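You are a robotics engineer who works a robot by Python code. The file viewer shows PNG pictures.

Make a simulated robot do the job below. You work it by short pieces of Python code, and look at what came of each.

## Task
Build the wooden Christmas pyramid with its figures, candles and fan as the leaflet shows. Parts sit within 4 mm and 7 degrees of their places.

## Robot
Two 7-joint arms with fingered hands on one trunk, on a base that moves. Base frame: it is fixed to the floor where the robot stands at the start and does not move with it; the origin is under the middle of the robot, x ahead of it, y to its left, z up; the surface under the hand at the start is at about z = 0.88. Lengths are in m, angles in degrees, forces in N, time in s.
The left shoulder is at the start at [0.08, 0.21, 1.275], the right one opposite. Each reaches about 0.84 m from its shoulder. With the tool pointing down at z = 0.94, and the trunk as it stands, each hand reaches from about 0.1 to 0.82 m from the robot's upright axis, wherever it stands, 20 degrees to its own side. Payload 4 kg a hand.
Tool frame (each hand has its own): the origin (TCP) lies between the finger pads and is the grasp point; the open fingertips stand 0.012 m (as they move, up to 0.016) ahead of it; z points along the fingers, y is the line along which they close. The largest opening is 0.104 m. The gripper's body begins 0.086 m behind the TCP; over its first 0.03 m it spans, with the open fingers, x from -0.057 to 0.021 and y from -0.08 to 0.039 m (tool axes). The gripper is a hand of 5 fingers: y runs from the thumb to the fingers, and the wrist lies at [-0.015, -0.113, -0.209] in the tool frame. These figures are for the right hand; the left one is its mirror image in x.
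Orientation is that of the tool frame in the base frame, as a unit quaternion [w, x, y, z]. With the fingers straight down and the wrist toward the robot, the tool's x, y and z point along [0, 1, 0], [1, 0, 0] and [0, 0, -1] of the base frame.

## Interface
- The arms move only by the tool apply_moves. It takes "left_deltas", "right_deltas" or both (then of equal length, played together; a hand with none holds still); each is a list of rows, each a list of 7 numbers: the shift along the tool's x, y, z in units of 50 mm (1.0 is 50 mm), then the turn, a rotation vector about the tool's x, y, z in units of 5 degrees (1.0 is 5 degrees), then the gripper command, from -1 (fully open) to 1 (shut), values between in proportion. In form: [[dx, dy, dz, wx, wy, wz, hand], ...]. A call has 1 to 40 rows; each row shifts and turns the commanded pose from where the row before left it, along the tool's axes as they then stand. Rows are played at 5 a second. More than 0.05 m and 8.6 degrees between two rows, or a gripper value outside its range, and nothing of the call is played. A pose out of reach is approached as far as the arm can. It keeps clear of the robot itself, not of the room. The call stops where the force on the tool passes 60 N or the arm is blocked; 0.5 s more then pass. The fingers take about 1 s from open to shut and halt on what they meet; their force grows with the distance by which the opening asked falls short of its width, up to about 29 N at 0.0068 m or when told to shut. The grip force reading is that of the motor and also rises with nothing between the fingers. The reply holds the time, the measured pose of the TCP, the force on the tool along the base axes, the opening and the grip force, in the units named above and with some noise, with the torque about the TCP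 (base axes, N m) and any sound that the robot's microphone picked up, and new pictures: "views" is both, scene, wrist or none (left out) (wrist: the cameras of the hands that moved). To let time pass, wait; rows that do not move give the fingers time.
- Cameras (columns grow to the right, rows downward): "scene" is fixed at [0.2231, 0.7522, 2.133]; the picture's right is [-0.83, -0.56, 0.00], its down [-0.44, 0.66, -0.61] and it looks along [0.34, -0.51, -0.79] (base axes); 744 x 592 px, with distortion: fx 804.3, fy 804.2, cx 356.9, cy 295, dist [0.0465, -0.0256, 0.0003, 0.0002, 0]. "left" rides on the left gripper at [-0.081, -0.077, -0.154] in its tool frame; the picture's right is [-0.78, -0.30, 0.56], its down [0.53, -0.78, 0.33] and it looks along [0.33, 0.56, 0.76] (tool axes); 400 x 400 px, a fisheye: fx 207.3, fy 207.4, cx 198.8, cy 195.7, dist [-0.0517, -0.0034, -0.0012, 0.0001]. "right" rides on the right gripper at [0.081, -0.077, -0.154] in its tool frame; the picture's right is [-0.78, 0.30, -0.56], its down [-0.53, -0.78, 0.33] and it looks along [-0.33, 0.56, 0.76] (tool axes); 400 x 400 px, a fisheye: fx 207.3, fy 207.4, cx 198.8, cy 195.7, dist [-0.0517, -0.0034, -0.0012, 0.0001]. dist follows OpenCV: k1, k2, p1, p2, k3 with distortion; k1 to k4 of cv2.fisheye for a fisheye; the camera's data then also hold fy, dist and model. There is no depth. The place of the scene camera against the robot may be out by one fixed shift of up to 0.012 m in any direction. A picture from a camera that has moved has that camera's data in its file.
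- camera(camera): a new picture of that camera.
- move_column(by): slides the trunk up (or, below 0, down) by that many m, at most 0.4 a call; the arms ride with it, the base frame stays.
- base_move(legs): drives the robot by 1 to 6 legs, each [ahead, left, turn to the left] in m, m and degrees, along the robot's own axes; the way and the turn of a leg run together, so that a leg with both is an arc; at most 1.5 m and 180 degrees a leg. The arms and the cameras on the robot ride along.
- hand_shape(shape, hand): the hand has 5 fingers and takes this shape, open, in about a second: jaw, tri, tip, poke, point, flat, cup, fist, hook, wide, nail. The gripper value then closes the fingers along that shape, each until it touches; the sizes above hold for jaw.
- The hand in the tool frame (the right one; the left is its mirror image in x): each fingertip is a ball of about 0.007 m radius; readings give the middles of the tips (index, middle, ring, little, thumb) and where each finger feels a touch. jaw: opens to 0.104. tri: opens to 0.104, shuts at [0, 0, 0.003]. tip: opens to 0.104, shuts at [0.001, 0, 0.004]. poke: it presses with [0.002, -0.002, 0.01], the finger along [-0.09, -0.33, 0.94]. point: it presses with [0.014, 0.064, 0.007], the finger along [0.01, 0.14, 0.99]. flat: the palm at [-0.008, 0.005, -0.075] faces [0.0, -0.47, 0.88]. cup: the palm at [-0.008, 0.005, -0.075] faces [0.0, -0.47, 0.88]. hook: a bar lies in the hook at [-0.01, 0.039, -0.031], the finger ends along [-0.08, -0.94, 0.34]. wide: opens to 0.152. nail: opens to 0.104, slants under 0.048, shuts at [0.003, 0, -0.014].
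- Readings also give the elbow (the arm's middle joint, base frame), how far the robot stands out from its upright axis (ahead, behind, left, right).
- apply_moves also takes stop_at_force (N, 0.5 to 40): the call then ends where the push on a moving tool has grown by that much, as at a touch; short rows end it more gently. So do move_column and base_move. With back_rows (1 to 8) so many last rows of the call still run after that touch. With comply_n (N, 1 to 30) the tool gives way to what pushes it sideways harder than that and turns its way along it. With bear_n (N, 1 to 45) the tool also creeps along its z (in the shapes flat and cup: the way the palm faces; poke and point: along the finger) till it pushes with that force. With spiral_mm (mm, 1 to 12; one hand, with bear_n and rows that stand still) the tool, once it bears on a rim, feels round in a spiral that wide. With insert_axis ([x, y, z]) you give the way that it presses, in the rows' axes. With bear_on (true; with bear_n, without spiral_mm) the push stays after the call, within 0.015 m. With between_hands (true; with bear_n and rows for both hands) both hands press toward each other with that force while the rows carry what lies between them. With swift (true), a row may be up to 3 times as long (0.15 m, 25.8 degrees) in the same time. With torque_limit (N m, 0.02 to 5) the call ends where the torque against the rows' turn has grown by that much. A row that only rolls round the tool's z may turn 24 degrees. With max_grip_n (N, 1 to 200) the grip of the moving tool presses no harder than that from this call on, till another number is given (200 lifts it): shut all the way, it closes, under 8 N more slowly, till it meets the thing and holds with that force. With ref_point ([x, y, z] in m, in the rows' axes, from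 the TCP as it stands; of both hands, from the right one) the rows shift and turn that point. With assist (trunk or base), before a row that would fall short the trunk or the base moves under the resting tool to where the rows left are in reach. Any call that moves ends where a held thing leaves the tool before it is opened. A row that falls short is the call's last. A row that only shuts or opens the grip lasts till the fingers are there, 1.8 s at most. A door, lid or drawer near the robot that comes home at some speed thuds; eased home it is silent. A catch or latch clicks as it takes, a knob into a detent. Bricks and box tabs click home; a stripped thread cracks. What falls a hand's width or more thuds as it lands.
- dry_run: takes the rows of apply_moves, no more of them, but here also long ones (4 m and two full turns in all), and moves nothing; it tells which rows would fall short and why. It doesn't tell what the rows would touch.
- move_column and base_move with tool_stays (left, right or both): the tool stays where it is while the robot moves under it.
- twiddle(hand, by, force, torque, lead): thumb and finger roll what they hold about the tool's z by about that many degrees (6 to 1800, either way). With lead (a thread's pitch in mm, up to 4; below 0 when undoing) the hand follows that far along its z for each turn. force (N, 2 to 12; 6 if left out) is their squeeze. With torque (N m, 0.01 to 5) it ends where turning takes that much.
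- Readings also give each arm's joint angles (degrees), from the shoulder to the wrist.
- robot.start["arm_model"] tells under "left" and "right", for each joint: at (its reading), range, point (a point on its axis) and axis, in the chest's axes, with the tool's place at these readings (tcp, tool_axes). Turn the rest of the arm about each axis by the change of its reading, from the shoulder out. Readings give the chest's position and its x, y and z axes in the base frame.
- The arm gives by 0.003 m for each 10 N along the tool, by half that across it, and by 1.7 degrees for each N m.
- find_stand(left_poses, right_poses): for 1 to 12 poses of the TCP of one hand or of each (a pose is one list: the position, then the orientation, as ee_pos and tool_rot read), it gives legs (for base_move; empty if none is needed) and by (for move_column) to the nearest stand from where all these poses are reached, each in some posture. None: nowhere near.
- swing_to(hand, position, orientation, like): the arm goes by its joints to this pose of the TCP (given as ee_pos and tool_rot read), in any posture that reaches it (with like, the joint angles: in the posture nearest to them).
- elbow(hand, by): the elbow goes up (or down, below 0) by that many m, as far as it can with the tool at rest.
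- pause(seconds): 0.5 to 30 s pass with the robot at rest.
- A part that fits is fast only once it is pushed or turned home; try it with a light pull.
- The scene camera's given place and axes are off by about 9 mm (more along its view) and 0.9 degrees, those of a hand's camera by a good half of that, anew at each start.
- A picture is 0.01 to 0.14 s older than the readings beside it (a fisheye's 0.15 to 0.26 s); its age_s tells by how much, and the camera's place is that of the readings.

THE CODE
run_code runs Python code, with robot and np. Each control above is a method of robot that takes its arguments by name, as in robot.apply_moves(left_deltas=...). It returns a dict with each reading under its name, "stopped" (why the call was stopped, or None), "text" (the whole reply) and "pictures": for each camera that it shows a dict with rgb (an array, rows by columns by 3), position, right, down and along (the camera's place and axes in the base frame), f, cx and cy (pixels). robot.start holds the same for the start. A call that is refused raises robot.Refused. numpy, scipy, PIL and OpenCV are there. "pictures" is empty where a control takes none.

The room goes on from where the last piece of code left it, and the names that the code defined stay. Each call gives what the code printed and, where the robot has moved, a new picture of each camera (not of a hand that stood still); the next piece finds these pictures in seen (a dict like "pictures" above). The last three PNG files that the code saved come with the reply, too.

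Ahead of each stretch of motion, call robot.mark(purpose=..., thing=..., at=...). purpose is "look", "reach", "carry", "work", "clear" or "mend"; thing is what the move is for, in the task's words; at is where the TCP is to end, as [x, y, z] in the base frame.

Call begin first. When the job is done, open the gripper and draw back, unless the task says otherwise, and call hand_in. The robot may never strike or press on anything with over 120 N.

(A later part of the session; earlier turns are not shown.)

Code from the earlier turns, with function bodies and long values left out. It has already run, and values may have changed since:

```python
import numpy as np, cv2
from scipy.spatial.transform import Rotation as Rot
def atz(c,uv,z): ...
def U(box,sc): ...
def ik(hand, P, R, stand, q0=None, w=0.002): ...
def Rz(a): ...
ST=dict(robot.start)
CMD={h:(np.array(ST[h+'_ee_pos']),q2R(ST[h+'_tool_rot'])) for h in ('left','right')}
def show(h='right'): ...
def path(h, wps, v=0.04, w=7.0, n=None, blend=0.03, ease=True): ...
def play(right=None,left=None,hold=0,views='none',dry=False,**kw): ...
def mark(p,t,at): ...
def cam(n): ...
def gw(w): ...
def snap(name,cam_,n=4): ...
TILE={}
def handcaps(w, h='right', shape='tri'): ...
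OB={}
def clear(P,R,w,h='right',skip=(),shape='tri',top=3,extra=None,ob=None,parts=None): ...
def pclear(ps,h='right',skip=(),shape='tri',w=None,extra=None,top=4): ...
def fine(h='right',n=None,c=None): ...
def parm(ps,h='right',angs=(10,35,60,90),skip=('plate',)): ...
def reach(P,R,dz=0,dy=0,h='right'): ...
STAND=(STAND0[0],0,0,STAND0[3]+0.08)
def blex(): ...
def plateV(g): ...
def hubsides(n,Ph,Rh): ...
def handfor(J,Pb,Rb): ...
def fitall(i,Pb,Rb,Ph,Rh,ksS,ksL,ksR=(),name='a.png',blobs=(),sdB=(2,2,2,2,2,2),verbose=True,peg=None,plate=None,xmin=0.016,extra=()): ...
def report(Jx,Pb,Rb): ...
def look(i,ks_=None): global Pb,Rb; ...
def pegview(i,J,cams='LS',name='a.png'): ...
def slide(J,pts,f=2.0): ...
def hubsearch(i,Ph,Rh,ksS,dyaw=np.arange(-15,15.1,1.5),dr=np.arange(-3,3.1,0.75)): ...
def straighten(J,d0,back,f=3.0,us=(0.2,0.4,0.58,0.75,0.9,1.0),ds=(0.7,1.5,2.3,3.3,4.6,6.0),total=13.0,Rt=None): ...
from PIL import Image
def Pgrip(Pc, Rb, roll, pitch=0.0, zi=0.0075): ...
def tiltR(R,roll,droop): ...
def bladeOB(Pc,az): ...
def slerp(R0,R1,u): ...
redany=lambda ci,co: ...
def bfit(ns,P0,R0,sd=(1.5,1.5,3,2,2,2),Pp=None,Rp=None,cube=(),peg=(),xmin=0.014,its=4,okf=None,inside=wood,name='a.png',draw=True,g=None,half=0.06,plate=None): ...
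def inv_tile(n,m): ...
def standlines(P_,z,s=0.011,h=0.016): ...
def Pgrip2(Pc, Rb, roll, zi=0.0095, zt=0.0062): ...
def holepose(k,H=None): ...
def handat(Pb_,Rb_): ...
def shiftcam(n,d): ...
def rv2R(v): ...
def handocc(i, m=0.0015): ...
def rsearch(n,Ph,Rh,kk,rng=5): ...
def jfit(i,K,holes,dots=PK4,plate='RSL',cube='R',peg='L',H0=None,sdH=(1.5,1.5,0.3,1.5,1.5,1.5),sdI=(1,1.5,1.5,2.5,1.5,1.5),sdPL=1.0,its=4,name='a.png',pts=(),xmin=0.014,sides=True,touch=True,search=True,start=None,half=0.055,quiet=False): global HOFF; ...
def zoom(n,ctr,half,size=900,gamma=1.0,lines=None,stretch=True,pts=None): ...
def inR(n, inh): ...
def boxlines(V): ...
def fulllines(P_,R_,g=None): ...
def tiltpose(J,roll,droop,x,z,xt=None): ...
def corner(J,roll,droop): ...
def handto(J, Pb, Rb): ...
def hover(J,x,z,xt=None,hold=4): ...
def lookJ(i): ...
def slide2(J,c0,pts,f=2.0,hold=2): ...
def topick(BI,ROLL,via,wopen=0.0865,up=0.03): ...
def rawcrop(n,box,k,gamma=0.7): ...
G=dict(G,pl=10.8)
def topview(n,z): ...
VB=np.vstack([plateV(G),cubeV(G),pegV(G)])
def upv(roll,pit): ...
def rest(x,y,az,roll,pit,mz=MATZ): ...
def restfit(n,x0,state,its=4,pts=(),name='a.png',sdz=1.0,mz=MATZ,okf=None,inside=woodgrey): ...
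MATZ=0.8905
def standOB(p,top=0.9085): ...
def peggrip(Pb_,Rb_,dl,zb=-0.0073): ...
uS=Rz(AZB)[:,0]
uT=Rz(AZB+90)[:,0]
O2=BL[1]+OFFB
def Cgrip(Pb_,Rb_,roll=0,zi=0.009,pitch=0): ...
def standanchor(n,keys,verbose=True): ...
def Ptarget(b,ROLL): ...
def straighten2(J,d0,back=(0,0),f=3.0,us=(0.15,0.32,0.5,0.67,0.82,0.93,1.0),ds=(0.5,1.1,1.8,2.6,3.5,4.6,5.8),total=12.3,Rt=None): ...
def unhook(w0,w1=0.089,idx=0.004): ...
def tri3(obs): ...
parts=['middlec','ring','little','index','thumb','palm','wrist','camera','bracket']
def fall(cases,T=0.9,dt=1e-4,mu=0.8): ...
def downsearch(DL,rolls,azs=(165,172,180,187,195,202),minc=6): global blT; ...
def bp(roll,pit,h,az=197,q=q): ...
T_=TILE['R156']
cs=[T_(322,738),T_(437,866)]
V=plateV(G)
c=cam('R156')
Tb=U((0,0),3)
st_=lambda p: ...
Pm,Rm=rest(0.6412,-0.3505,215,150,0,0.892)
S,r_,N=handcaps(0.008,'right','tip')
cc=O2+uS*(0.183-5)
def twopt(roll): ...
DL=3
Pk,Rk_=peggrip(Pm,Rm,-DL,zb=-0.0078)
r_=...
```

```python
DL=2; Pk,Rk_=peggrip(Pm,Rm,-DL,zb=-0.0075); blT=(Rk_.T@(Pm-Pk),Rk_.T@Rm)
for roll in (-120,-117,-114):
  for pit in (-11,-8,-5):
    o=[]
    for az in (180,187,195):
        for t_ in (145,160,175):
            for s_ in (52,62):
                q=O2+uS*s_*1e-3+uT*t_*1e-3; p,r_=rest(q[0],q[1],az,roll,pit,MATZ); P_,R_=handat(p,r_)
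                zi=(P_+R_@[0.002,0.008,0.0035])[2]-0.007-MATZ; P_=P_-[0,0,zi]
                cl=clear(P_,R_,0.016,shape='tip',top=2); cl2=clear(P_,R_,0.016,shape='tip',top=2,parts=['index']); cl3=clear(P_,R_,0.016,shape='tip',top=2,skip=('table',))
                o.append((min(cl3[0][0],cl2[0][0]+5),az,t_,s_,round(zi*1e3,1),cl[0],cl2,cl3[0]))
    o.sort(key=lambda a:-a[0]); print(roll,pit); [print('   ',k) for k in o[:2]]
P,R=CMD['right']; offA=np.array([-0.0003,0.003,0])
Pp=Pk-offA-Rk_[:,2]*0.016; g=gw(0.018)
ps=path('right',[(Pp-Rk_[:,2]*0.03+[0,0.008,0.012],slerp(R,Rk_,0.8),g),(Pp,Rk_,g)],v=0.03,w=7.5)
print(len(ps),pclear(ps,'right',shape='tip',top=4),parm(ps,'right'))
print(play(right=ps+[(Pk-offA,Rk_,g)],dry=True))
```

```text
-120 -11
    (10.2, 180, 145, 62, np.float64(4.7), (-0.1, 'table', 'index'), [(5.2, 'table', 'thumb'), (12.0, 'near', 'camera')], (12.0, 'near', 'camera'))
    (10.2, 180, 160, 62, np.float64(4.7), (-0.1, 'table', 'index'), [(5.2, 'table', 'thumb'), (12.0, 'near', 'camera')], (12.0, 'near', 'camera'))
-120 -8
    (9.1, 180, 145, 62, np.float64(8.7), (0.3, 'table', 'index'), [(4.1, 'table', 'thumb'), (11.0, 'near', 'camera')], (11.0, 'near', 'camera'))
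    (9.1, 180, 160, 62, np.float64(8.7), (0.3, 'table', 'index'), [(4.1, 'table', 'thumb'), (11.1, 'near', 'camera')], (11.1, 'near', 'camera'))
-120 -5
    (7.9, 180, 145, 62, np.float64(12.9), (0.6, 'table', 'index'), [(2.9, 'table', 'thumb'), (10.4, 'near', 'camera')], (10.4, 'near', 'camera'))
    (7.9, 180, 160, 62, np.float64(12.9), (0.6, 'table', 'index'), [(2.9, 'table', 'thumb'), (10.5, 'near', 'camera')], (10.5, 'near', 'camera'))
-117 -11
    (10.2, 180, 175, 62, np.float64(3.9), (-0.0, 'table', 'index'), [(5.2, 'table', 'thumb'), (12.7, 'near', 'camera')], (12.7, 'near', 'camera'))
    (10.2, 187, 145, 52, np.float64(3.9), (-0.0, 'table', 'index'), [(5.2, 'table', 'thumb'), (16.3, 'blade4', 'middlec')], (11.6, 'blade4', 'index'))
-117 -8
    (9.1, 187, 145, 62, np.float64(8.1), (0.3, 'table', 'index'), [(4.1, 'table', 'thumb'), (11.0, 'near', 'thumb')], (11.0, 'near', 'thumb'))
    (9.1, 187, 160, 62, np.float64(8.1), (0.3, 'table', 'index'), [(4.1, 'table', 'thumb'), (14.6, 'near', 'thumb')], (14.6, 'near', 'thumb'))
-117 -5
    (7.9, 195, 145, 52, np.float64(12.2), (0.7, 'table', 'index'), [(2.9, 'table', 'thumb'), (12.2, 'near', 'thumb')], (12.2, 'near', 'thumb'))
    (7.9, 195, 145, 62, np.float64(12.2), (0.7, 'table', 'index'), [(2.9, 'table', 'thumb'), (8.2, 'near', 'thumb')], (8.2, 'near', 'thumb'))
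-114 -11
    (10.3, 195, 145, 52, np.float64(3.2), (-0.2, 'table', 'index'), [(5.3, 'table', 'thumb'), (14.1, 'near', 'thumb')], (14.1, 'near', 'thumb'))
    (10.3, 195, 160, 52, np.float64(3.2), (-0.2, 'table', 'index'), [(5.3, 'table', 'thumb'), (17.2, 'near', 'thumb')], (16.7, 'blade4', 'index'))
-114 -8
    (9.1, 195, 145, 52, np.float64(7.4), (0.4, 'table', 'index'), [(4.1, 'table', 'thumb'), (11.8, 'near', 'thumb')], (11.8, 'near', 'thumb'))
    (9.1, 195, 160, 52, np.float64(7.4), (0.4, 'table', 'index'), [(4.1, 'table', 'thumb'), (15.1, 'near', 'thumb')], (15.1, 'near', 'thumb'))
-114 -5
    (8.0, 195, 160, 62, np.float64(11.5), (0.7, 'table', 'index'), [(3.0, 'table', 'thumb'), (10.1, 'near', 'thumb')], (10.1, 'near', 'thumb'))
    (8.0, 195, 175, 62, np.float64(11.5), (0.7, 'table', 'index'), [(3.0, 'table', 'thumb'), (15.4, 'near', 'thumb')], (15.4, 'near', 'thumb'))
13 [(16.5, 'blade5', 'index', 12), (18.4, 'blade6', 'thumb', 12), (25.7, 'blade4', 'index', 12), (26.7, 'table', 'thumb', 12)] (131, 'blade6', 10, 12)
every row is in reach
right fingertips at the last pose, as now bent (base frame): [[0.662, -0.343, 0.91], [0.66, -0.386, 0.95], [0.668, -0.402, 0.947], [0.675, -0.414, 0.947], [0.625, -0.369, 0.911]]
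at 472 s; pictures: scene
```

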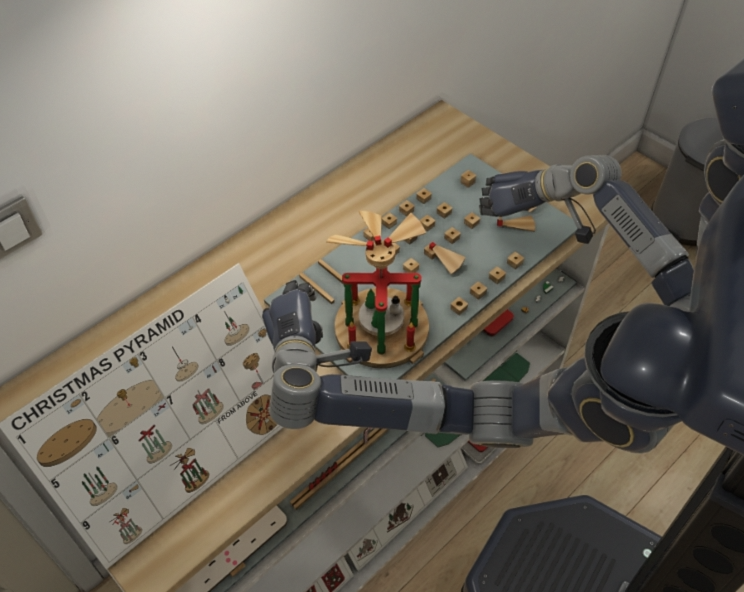

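```python
mark('mend','fallen blade: pinch its peg again',Pk-offA)
r=play(right=ps,hold=4); show('right')
snap('R157','right',6); snap('S157','scene',6); fine('right','R157')
Pa,Ra=standanchor('R157',['n2','n3','n4','b3','b4','c2','c3']); off=Pa-CMD['right'][0]
Pm2,Rm2=restfit('R157',[Pm[0]*1e3,Pm[1]*1e3,215],(150,0),sdz=0.05,mz=0.892,okf=handocc(157,off=off))
t=np.array(ST['right_fingertips'])[[0,4]]@Ra.T+Pa; print(((t-Pm2)@Rm2*1e3).round(1),Pm2)
```

```text
t 475.9 right P [ 0.6494 -0.3643  0.9254] err mm [-0.3  0.9 -2.3] rot err [-0.22  0.2  -0.07] F [0.2, -0.3, 0.3] T [0.03, 0.01, 0.0] w 0.0176 gf 0.0 stopped None
fine right [ 0.6484 -0.365   0.926 ] vs cmd mm [-1.3  0.2 -1.7] deg [-0.2   0.15 -0.04]
R157 ['n2', 'n3', 'n4', 'b3', 'b4', 'c2', 'c3'] cam off [ 0.2  3.  -0.6  0.1 -0.  -0.1] res [[0.0, 0.1], [0.1, -0.1], [-0.0, -0.3], [0.0, 0.6], [-0.1, 1.3], [0.0, -0.3], [-0.0, -0.3]]
rest [ 642.6 -350.9  215.2   -0.     1.     4.2] sd [0.2 0.3 0.4 0.1 1.6 1.6] [(41, np.float64(0.31)), (6, np.float64(0.43))] []
[[-16.1  -0.4 -18.7]
 [ 16.2  -0.  -21.7]] [ 0.6426 -0.3509  0.9052]
at 476 s; pictures: scene, right, a.png
```

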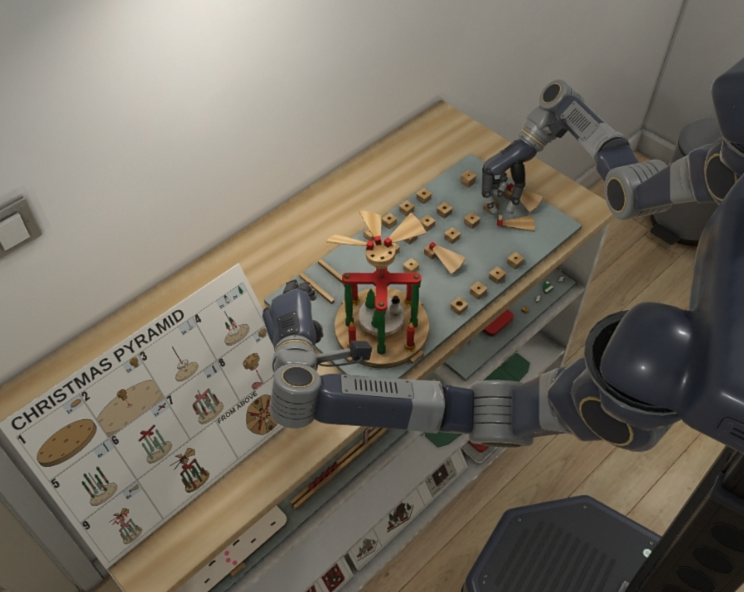

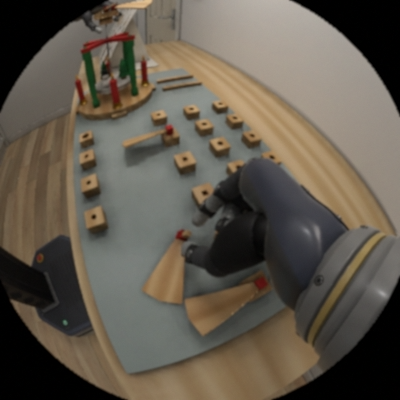

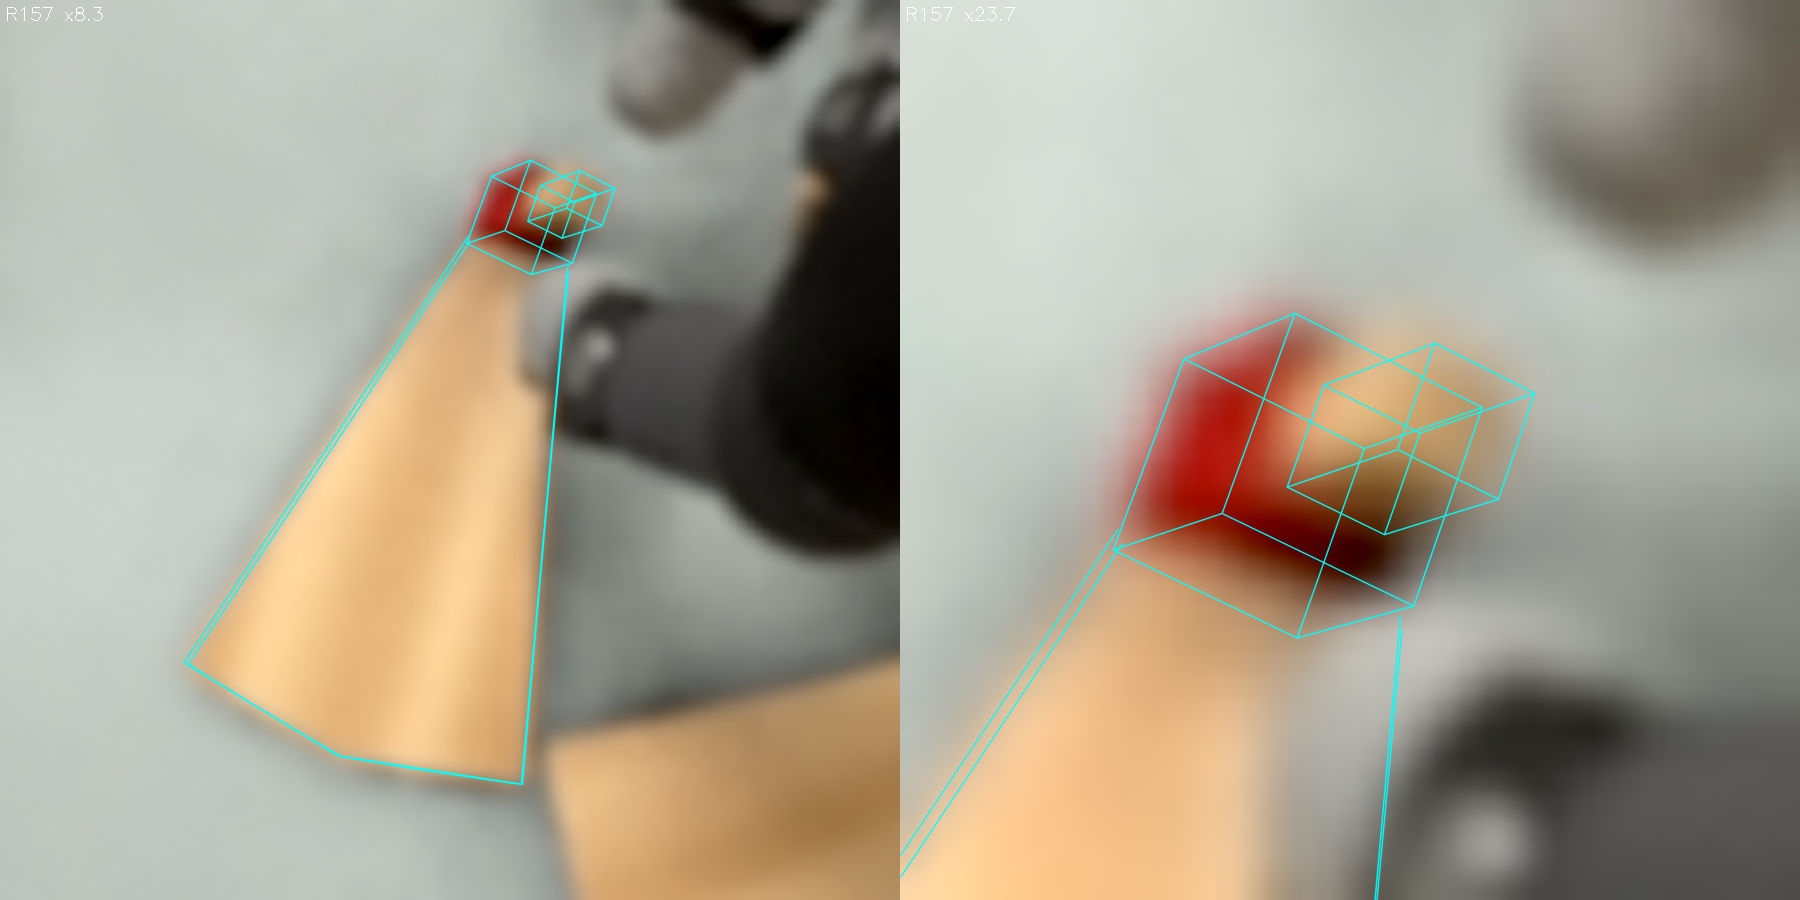

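```python
T_=TILE['R157']
Pm,Rm=restfit('R157',[642.6,-350.9,215],(150,5.6),sdz=0.05,mz=0.892,okf=handocc(157,off=off),pts=[(T_(1445-900,405),np.array([0,0,-0.0108]))])
t=np.array(ST['right_fingertips'])[[0,4]]@Ra.T+Pa; tb=(t-Pm)@Rm; print((tb*1e3).round(1),Pm)
```

```text
rest [ 642.3 -350.7  215.2   -0.     3.5   -0.1] sd [0.2 0.2 0.3 0.  1.2 0.5] [(40, np.float64(0.29)), (7, np.float64(0.34))] [array([0.1, 0.3])]
[[-16.5  -2.2 -17.4]
 [ 15.7  -1.6 -21.2]] [ 0.6423 -0.3507  0.9063]
at 476 s; pictures: a.png
```

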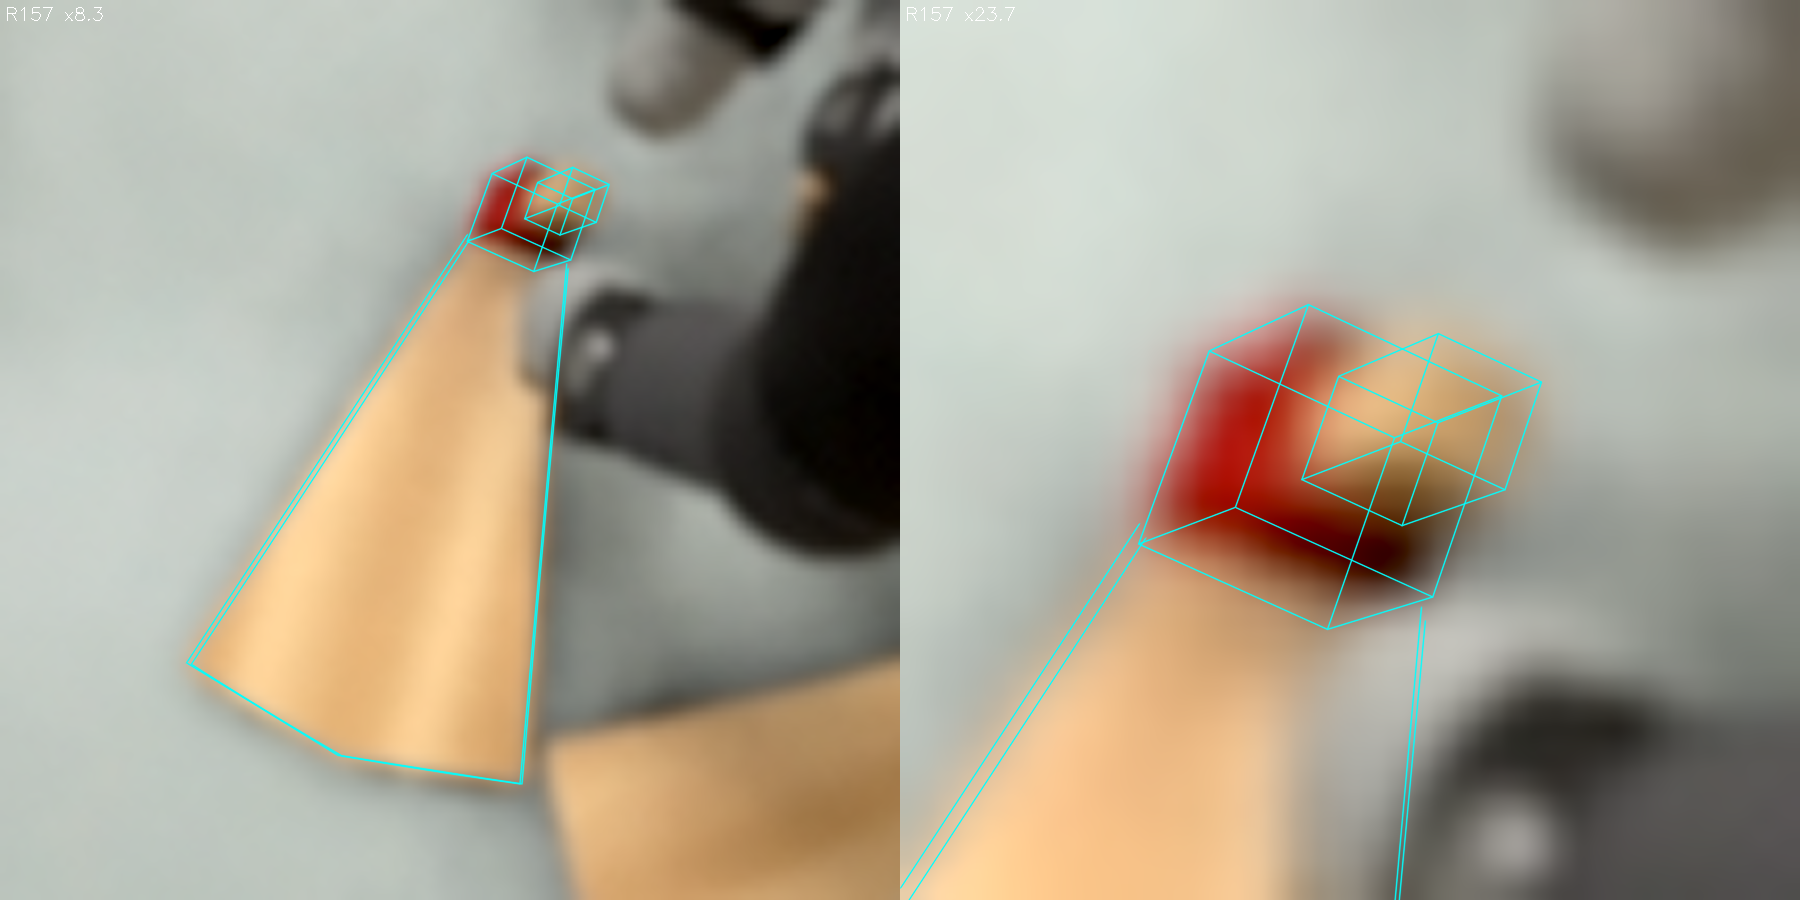

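```python
Pk,Rk_=peggrip(Pm+Rm@[0,-0.0004,0],Rm,-5,zb=-0.0076); P,R=CMD['right']; Pt=Pk-off
print(((Pt-P)*1e3).round(1),np.degrees(Rot.from_matrix(Rk_@R.T).as_rotvec()).round(1),clear(Pk,Rk_,0.016,shape='tip',top=3))
ps=[(P+(Pt-P)*a,slerp(R,Rk_,b),gw(w)) for a,b,w in ((0.25,0.35,0.018),(0.6,0.75,0.018),(0.88,1,0.017),(1,1,0.014),(1,1,0.011),(1,1,0.008))]+[(Pt,Rk_,1.0)]
r=play(right=ps,hold=4,max_grip_n=7.5); show('right'); print(ST['right_touch'],ST['right_fingertips'])
snap('R158','right',6); snap('S158','scene',6); fine('right','R158')
Pa,Ra=standanchor('R158',['n2','n3','n4','b3','c2','c3']); off=Pa-CMD['right'][0]
Pb_,Rb_=restfit('R158',[Pm[0]*1e3,Pm[1]*1e3,215],(150,5.6),sdz=0.5,mz=0.892,okf=handocc(158,off=off))
t=np.array(ST['right_fingertips'])[[0,4]]@Ra.T+Pa; print(((t-Pb_)@Rb_*1e3).round(1),Pb_)
```

```text
[-3.9  5.9 -9.8] [ 3.  -5.   0.2] [(13.3, 'table', 'thumb'), (14.0, 'blade5', 'little'), (14.6, 'blade6', 'thumb')]
t 478.8 right P [ 0.6469 -0.3588  0.918 ] err mm [0. 0. 0.] rot err [0. 0. 0.] F [-0.5, -0.4, 0.3] T [0.01, 0.04, 0.0] w 0.0 gf 5.3 stopped stopped in row 10 (right hand): the held thing left the tool; the commanded pose is now the measured one
[[0.0023, 0.0025, 0.0032], None, None, None, [0.0011, -0.0034, 0.0036]] [[0.0011, 0.0066, 0.0048], [-0.0086, -0.0036, -0.0469], [-0.0245, -0.0072, -0.0551], [-0.0359, -0.0093, -0.0618], [0.0004, -0.0067, 0.0033]]
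fine right [ 0.6463 -0.3582  0.9179] vs cmd mm [-0.6  0.6 -0.1] deg [-0.06 -0.01 -0.06]
R158 ['n2', 'n3', 'n4', 'b3', 'c2', 'c3'] cam off [-0.   2.3 -0.1  0.   0.  -0.1] res [[-0.0, 0.1], [0.1, -0.0], [-0.2, -0.3], [0.0, 0.8], [0.0, -0.1], [-0.0, -0.0]]
rest [ 636.8 -345.   228.4   -0.7    0.7   -0. ] sd [0.2 0.3 0.3 0.7 1.3 0.5] [(49, np.float64(0.29)), (7, np.float64(0.45))] []
[[ -6.6  -6.2 -14.6]
 [  6.7  -4.3 -14.5]] [ 0.6368 -0.345   0.9046]
at 479 s; pictures: scene, right, a.png
```

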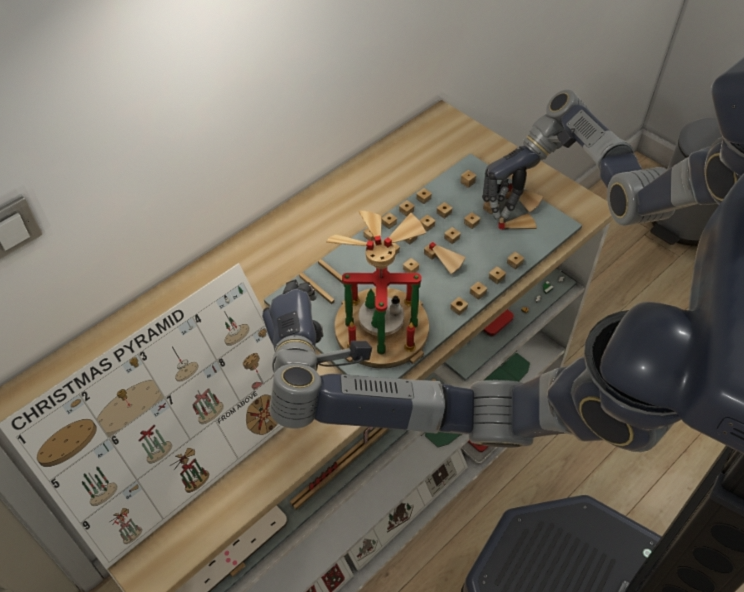

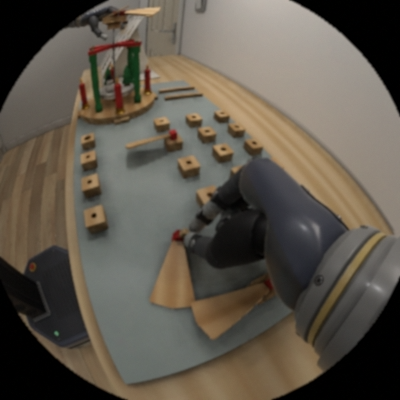

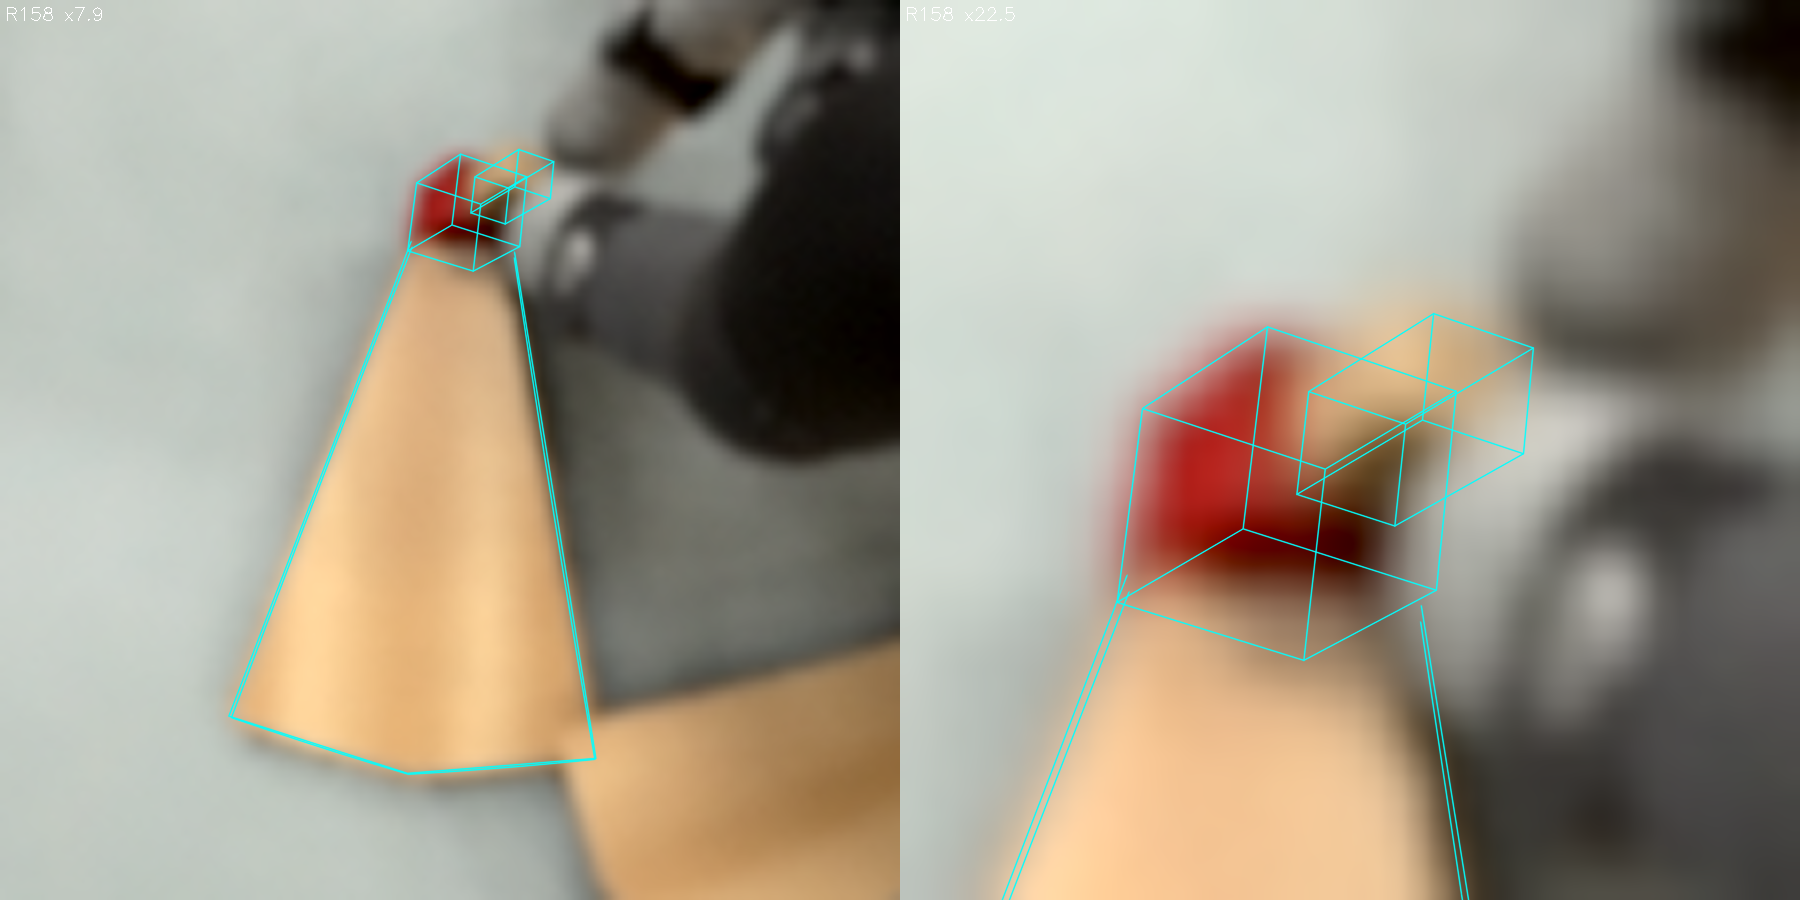

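```python
T_=TILE['R158']
Pm,Rm=restfit('R158',[636.8,-345,228.4],(150,5.6),sdz=0.05,mz=0.8912,okf=handocc(158,off=off),pts=[(T_(1440-900,385),np.array([0,0,-0.0108]))])
print(Pm,np.degrees(Rot.from_matrix(Rm).as_euler('ZYX')))
q_now=np.array(ST['right_joint angles']); print(q_now)
for dl in (5,0,-5,-10):
  for dy in (0,-6,-10):
    Pk,Rk_=peggrip(Pm,Rm,-dl,zb=-0.0072); ctr=Pk+Rk_@[0.0003,0,0.0035]; Rk2=Rz(dy)@Rk_; Pk2=ctr-Rk2@[0.0003,0,0.0035]
    q,e1,e2,m=ik('right',Pk2-off,Rk2,STAND,q_now)
    print(dl,dy,Pk2,clear(Pk2,Rk2,0.016,shape='tip',top=2),q.round(0),round(e1*1e3,1),round(e2,1),round(m))
```

```text
rest [ 636.5 -344.7  228.8   -0.     1.3   -0.2] sd [0.2 0.2 0.3 0.1 1.3 0.5] [(49, np.float64(0.25)), (8, np.float64(0.39))] [array([ 1.2, -0.1])]
[ 0.6365 -0.3447  0.9045] [-131.1911    5.4445  151.3295]
[ 40.1  43.4   3.5  33.7  46.  -96.5 -70.8]
5 0 [ 0.6402 -0.3491  0.9135] [(9.3, 'blade5', 'little'), (11.1, 'table', 'thumb')] [ 39.  59. -30.   4.  72. -94. -85.] 0.3 0.1 2
5 -6 [ 0.64   -0.3492  0.9135] [(9.1, 'blade5', 'little'), (11.1, 'table', 'thumb')] [ 48.  54. -51.  18.  93. -90. -75.] 0.0 0.0 16
5 -10 [ 0.6399 -0.3493  0.9135] [(9.0, 'blade5', 'little'), (11.1, 'table', 'thumb')] [ 52.  52. -54.  25.  94. -87. -71.] 0.0 0.0 23
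0 0 [ 0.64   -0.3489  0.9137] [(11.2, 'table', 'thumb'), (14.6, 'blade5', 'little')] [ 49.  55. -57.  23.  95. -89. -79.] 0.0 0.0 21
0 -6 [ 0.6398 -0.3491  0.9137] [(11.2, 'table', 'thumb'), (14.3, 'blade5', 'little')] [ 55.  52. -59.  31.  95. -85. -72.] 0.0 0.0 29
0 -10 [ 0.6397 -0.3491  0.9137] [(11.2, 'table', 'thumb'), (14.3, 'blade5', 'little')] [ 58.  49. -59.  36.  93. -83. -68.] 0.0 0.0 32
-5 0 [ 0.6398 -0.3488  0.9138] [(11.2, 'table', 'thumb'), (19.3, 'blade4', 'index')] [ 55.  52. -62.  34.  95. -84. -76.] 0.0 0.0 31
-5 -6 [ 0.6396 -0.3489  0.9138] [(11.2, 'table', 'thumb'), (18.3, 'blade4', 'index')] [ 60.  49. -62.  41.  92. -81. -70.] 0.0 0.0 34
-5 -10 [ 0.6395 -0.349   0.9138] [(11.2, 'table', 'thumb'), (17.8, 'blade4', 'index')] [ 62.  47. -60.  45.  89. -79. -66.] 0.0 0.0 36
-10 0 [ 0.6396 -0.3486  0.914 ] [(11.3, 'table', 'thumb'), (19.9, 'blade4', 'index')] [ 60.  50. -64.  43.  92. -81. -74.] 0.0 0.0 34
-10 -6 [ 0.6394 -0.3487  0.914 ] [(11.3, 'table', 'thumb'), (18.8, 'blade4', 'index')] [ 64.  46. -62.  49.  87. -78. -68.] 0.0 0.0 37
-10 -10 [ 0.6394 -0.3487  0.914 ] [(11.3, 'table', 'thumb'), (18.2, 'blade4', 'index')] [ 65.  43. -59.  52.  83. -77. -65.] 0.0 0.0 38
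at 479 s; pictures: a.png
```

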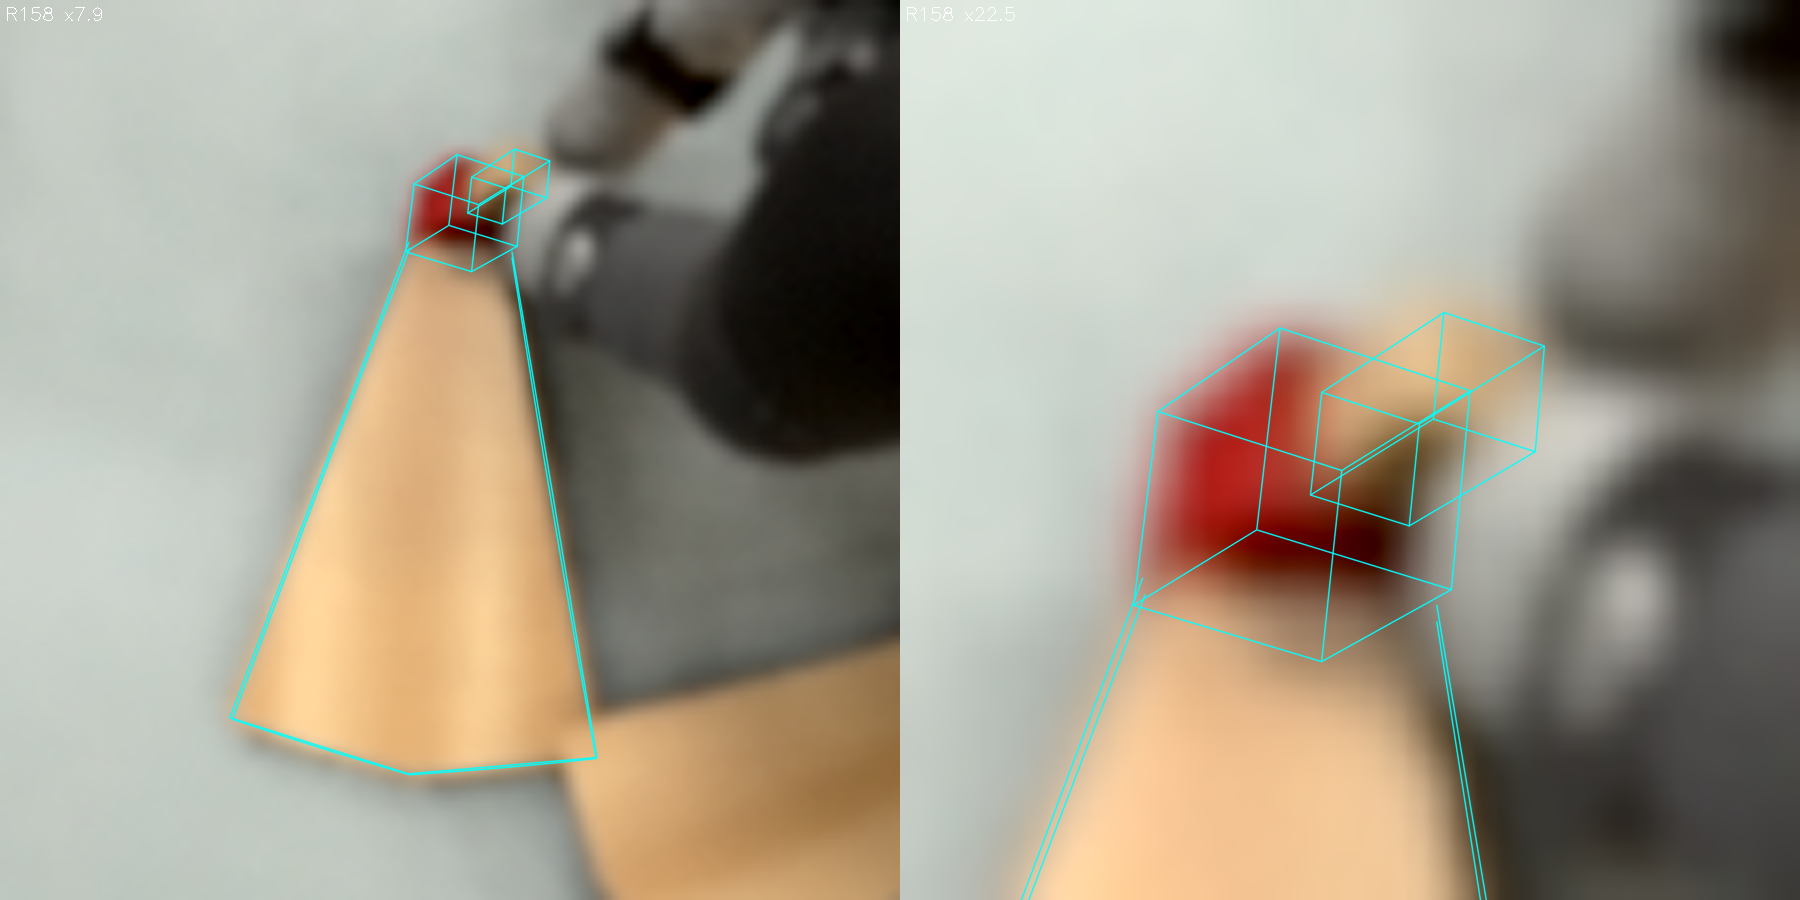

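```python
Pk,Rk_=peggrip(Pm,Rm,0,zb=-0.0072); ctr=Pk+Rk_@[0.0003,0,0.0035]; Rk2=Rz(-3)@Rk_; Pk2=ctr-Rk2@[0.0003,0,0.0035]
P,R=CMD['right']; Pt=Pk2-off; g=gw(0.016)
ps=[(P+[0,0,0.0005],R,gw(0.008)),(P+[0,0,0.0005],slerp(R,Rk2,0.15),g)]+[(P+(Pt-P)*a,slerp(R,Rk2,b),g) for a,b in ((0.15,0.5),(0.5,0.85),(0.85,1),(1,1))]
print(play(right=ps,dry=True))
r=play(right=ps,hold=4); show('right')
snap('R159','right',6); snap('S159','scene',6); fine('right','R159')
Pa,Ra=standanchor('R159',['n2','n3','n4','b3','c2','c3']); off=Pa-CMD['right'][0]
Pb_,Rb_=restfit('R159',[Pm[0]*1e3,Pm[1]*1e3,228],(150,5.6),sdz=0.05,mz=0.8912,okf=handocc(159,off=off))
t=np.array(ST['right_fingertips'])[[0,4]]@Ra.T+Pa; print(((t-Pb_)@Rb_*1e3).round(1),Pb_)
Image.fromarray(np.hstack([rawcrop(n,(165,200,225,260),10) for n in ('R153','R159','R154')])).save('b.png')
```

```text
every row is in reach
right fingertips at the last pose, as now bent (base frame): [[0.642, -0.344, 0.91], [0.656, -0.378, 0.95], [0.667, -0.393, 0.949], [0.675, -0.403, 0.95], [0.634, -0.355, 0.91]]
t 481.3 right P [ 0.64   -0.3525  0.9143] err mm [ 0.1 -1.3  0.5] rot err [-0.01  0.31 -0.19] F [-0.5, -0.1, -0.3] T [0.03, -0.01, 0.0] w 0.0172 gf 0.0 stopped None
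fine right [ 0.6401 -0.3525  0.9139] vs cmd mm [ 0.2 -1.3  0.1] deg [-0.1   0.23 -0.17]
R159 ['n2', 'n3', 'n4', 'b3', 'c2', 'c3'] cam off [-0.1  3.1 -0.3 -0.   0.  -0.1] res [[0.0, 0.1], [0.0, -0.0], [-0.1, -0.3], [-0.1, 0.7], [0.3, -0.1], [-0.1, -0.1]]
rest [ 635.9 -343.7  230.3    0.     0.3    0.3] sd [0.2 0.3 0.3 0.  1.  0.5] [(40, np.float64(0.26)), (9, np.float64(0.33))] []
[[-14.7  -1.8  -7.5]
 [ 17.5   0.1  -7.6]] [ 0.6359 -0.3437  0.9049]
at 481 s; pictures: scene, right, a.png, b.png
```

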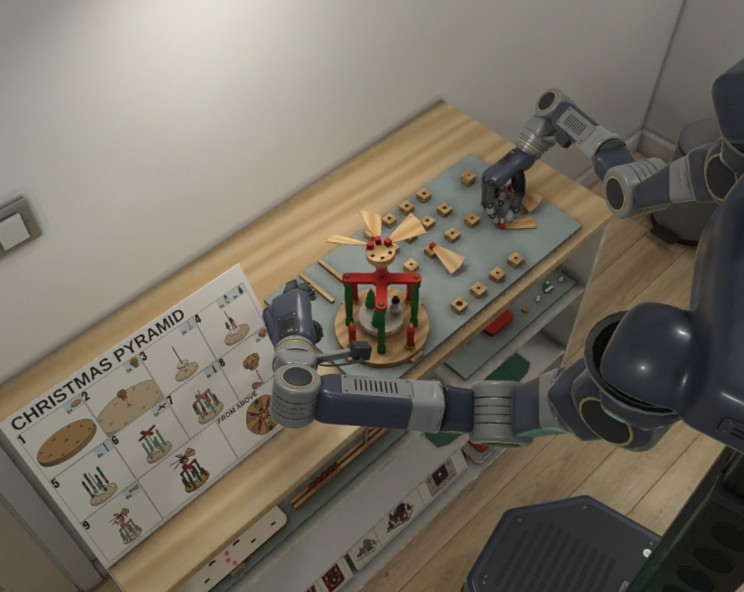

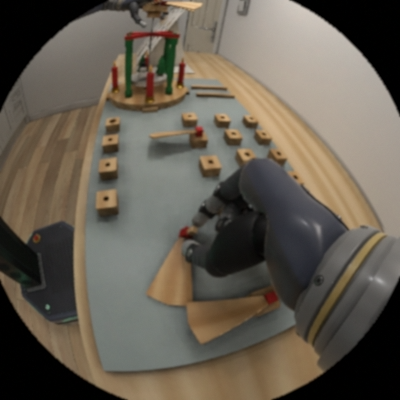

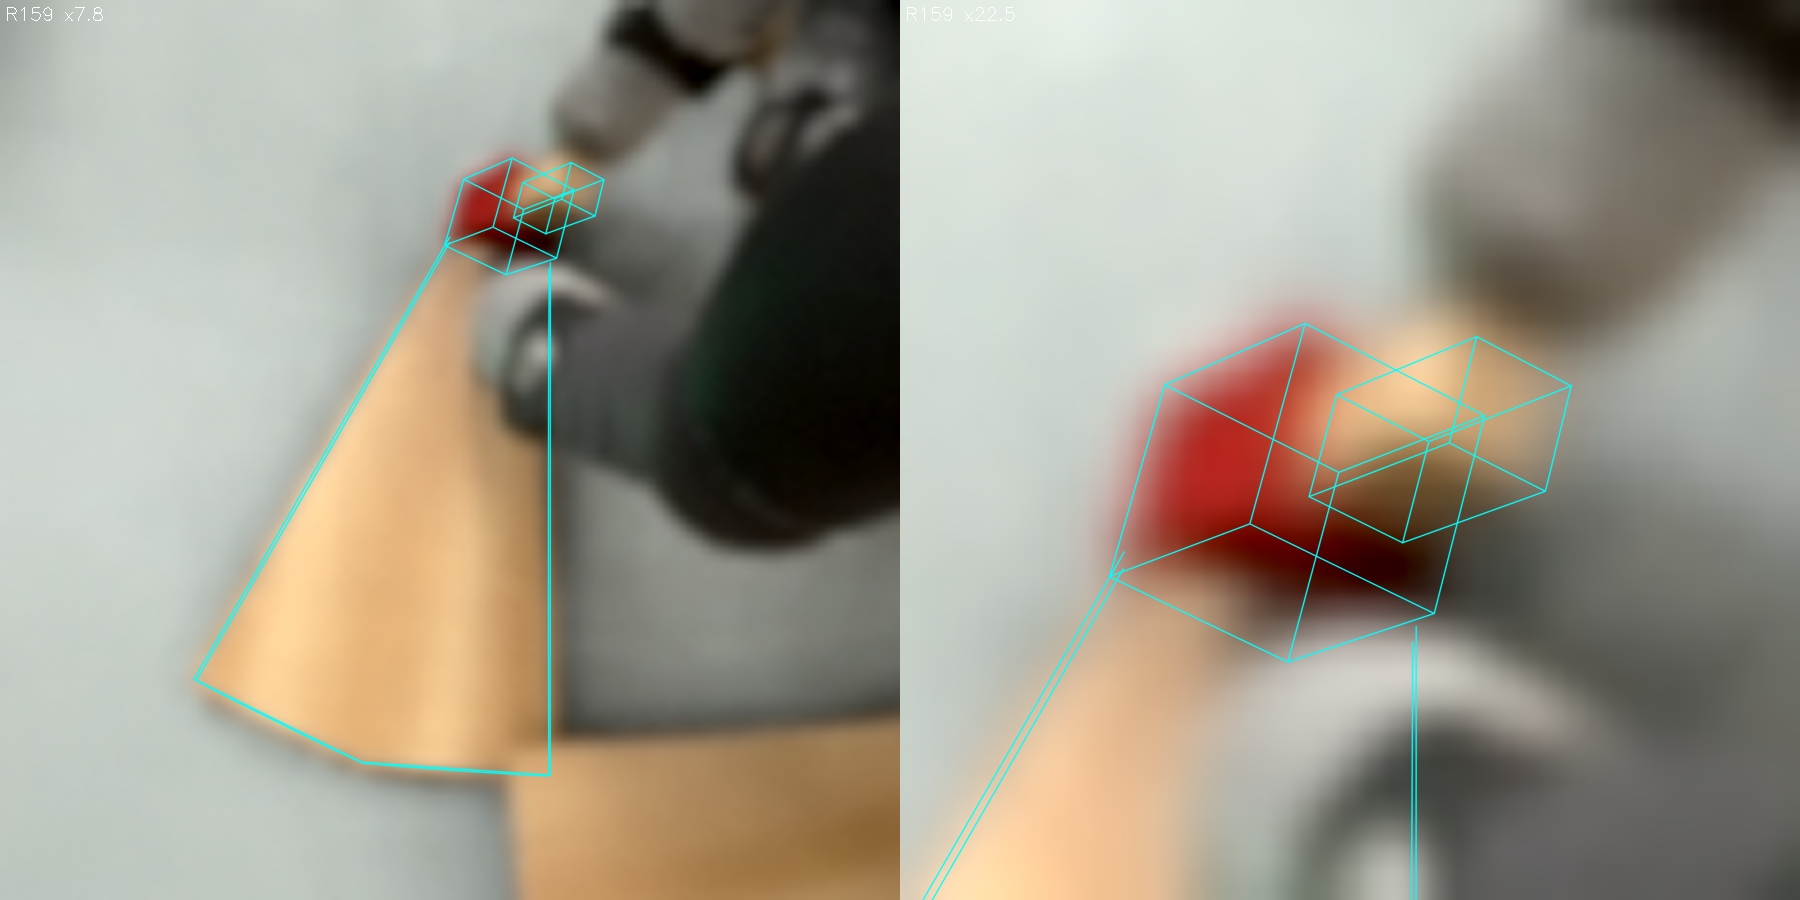

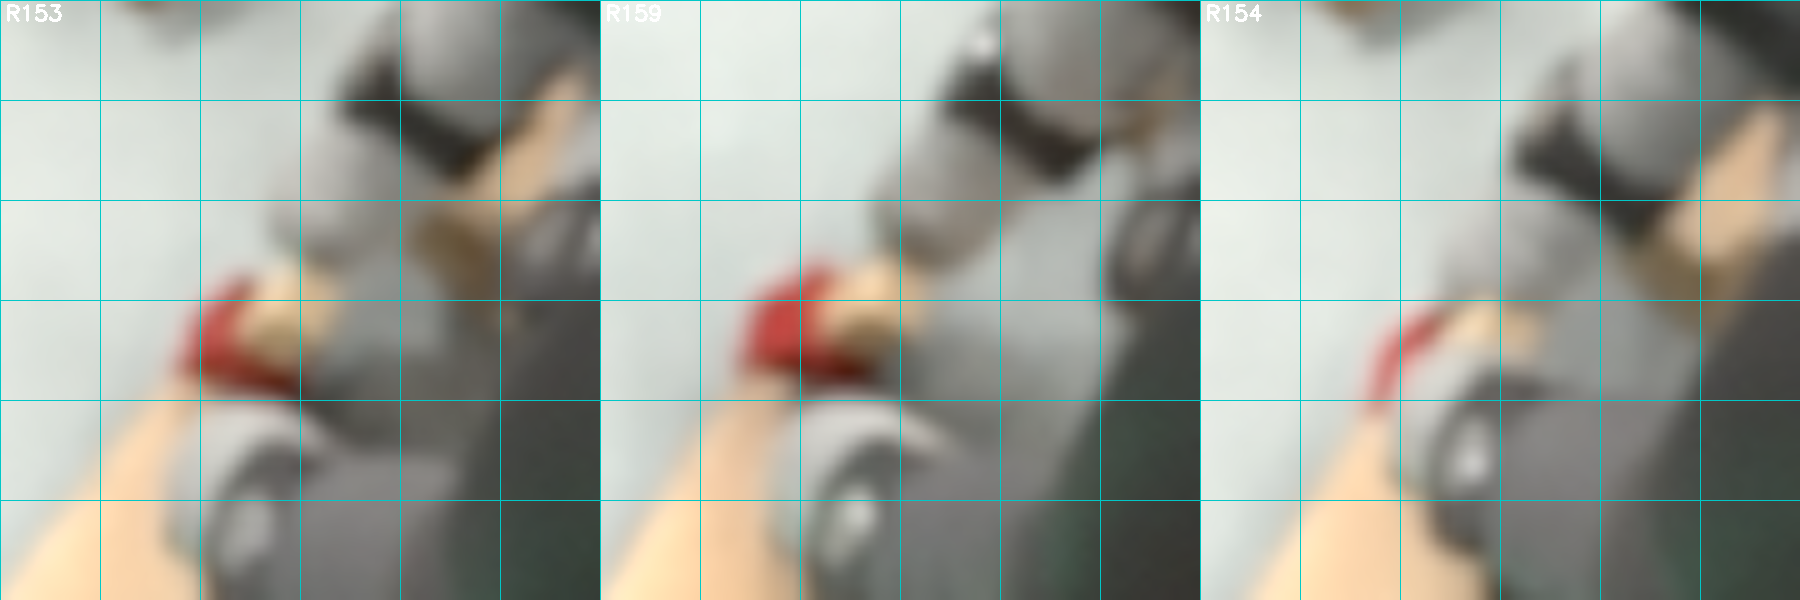

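```python
Pm,Rm=Pb_,Rb_
P,R=CMD['right']; d=Rm@np.array([-1.3,1.7,0.4])*1e-3
ps=[(P+d*0.7,R,gw(0.014)),(P+d,R,gw(0.011)),(P+d,R,gw(0.008)),(P+d,R,1.0)]
r=play(right=ps,hold=4,max_grip_n=7.5); show('right'); print(ST['right_touch'],ST['right_fingertips'])
snap('R160','right',6); snap('S160','scene',6); fine('right','R160')
Pa,Ra=standanchor('R160',['n2','n3','n4','b3','c2','c3']); off=Pa-CMD['right'][0]
Pb_,Rb_=restfit('R160',[Pm[0]*1e3,Pm[1]*1e3,230],(150,5.6),sdz=0.3,mz=0.8912,okf=handocc(160,off=off))
t=np.array(ST['right_fingertips'])[[0,4]]@Ra.T+Pa; print(((t-Pb_)@Rb_*1e3).round(1),Pb_)
```

```text
t 483.8 right P [ 0.6387 -0.3497  0.9146] err mm [-0.9  0.8  0.1] rot err [ 0.09  0.07 -0.02] F [-0.1, -0.4, 0.6] T [-0.02, -0.03, -0.01] w 0.0015 gf 7.7 stopped None
[[0.0009, 0.0031, 0.0036], None, None, None, [0.0011, -0.0045, 0.0041]] [[0.0017, 0.0071, 0.0044], [-0.0085, -0.0038, -0.0561], [-0.0253, -0.0067, -0.0641], [-0.0363, -0.007, -0.0689], [0.0, -0.0085, 0.003]]
fine right [ 0.639  -0.3495  0.9148] vs cmd mm [-0.6  1.   0.3] deg [ 0.09 -0.02 -0.02]
R160 ['n2', 'n3', 'n4', 'b3', 'c2', 'c3'] cam off [ 0.2  2.6 -0.6 -0.   0.  -0.1] res [[0.0, 0.2], [0.1, -0.1], [-0.1, -0.3], [-0.1, 0.5], [0.1, -0.0], [0.0, -0.1]]
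rest [ 634.9 -344.5  232.9   -0.1    0.1   -0. ] sd [0.2 0.3 0.3 0.3 1.  0.5] [(43, np.float64(0.25)), (5, np.float64(0.43))] []
[[-9.   1.1 -6.9]
 [ 6.7  1.3 -7.4]] [ 0.6349 -0.3445  0.9044]
at 484 s; pictures: scene, right, a.png
```

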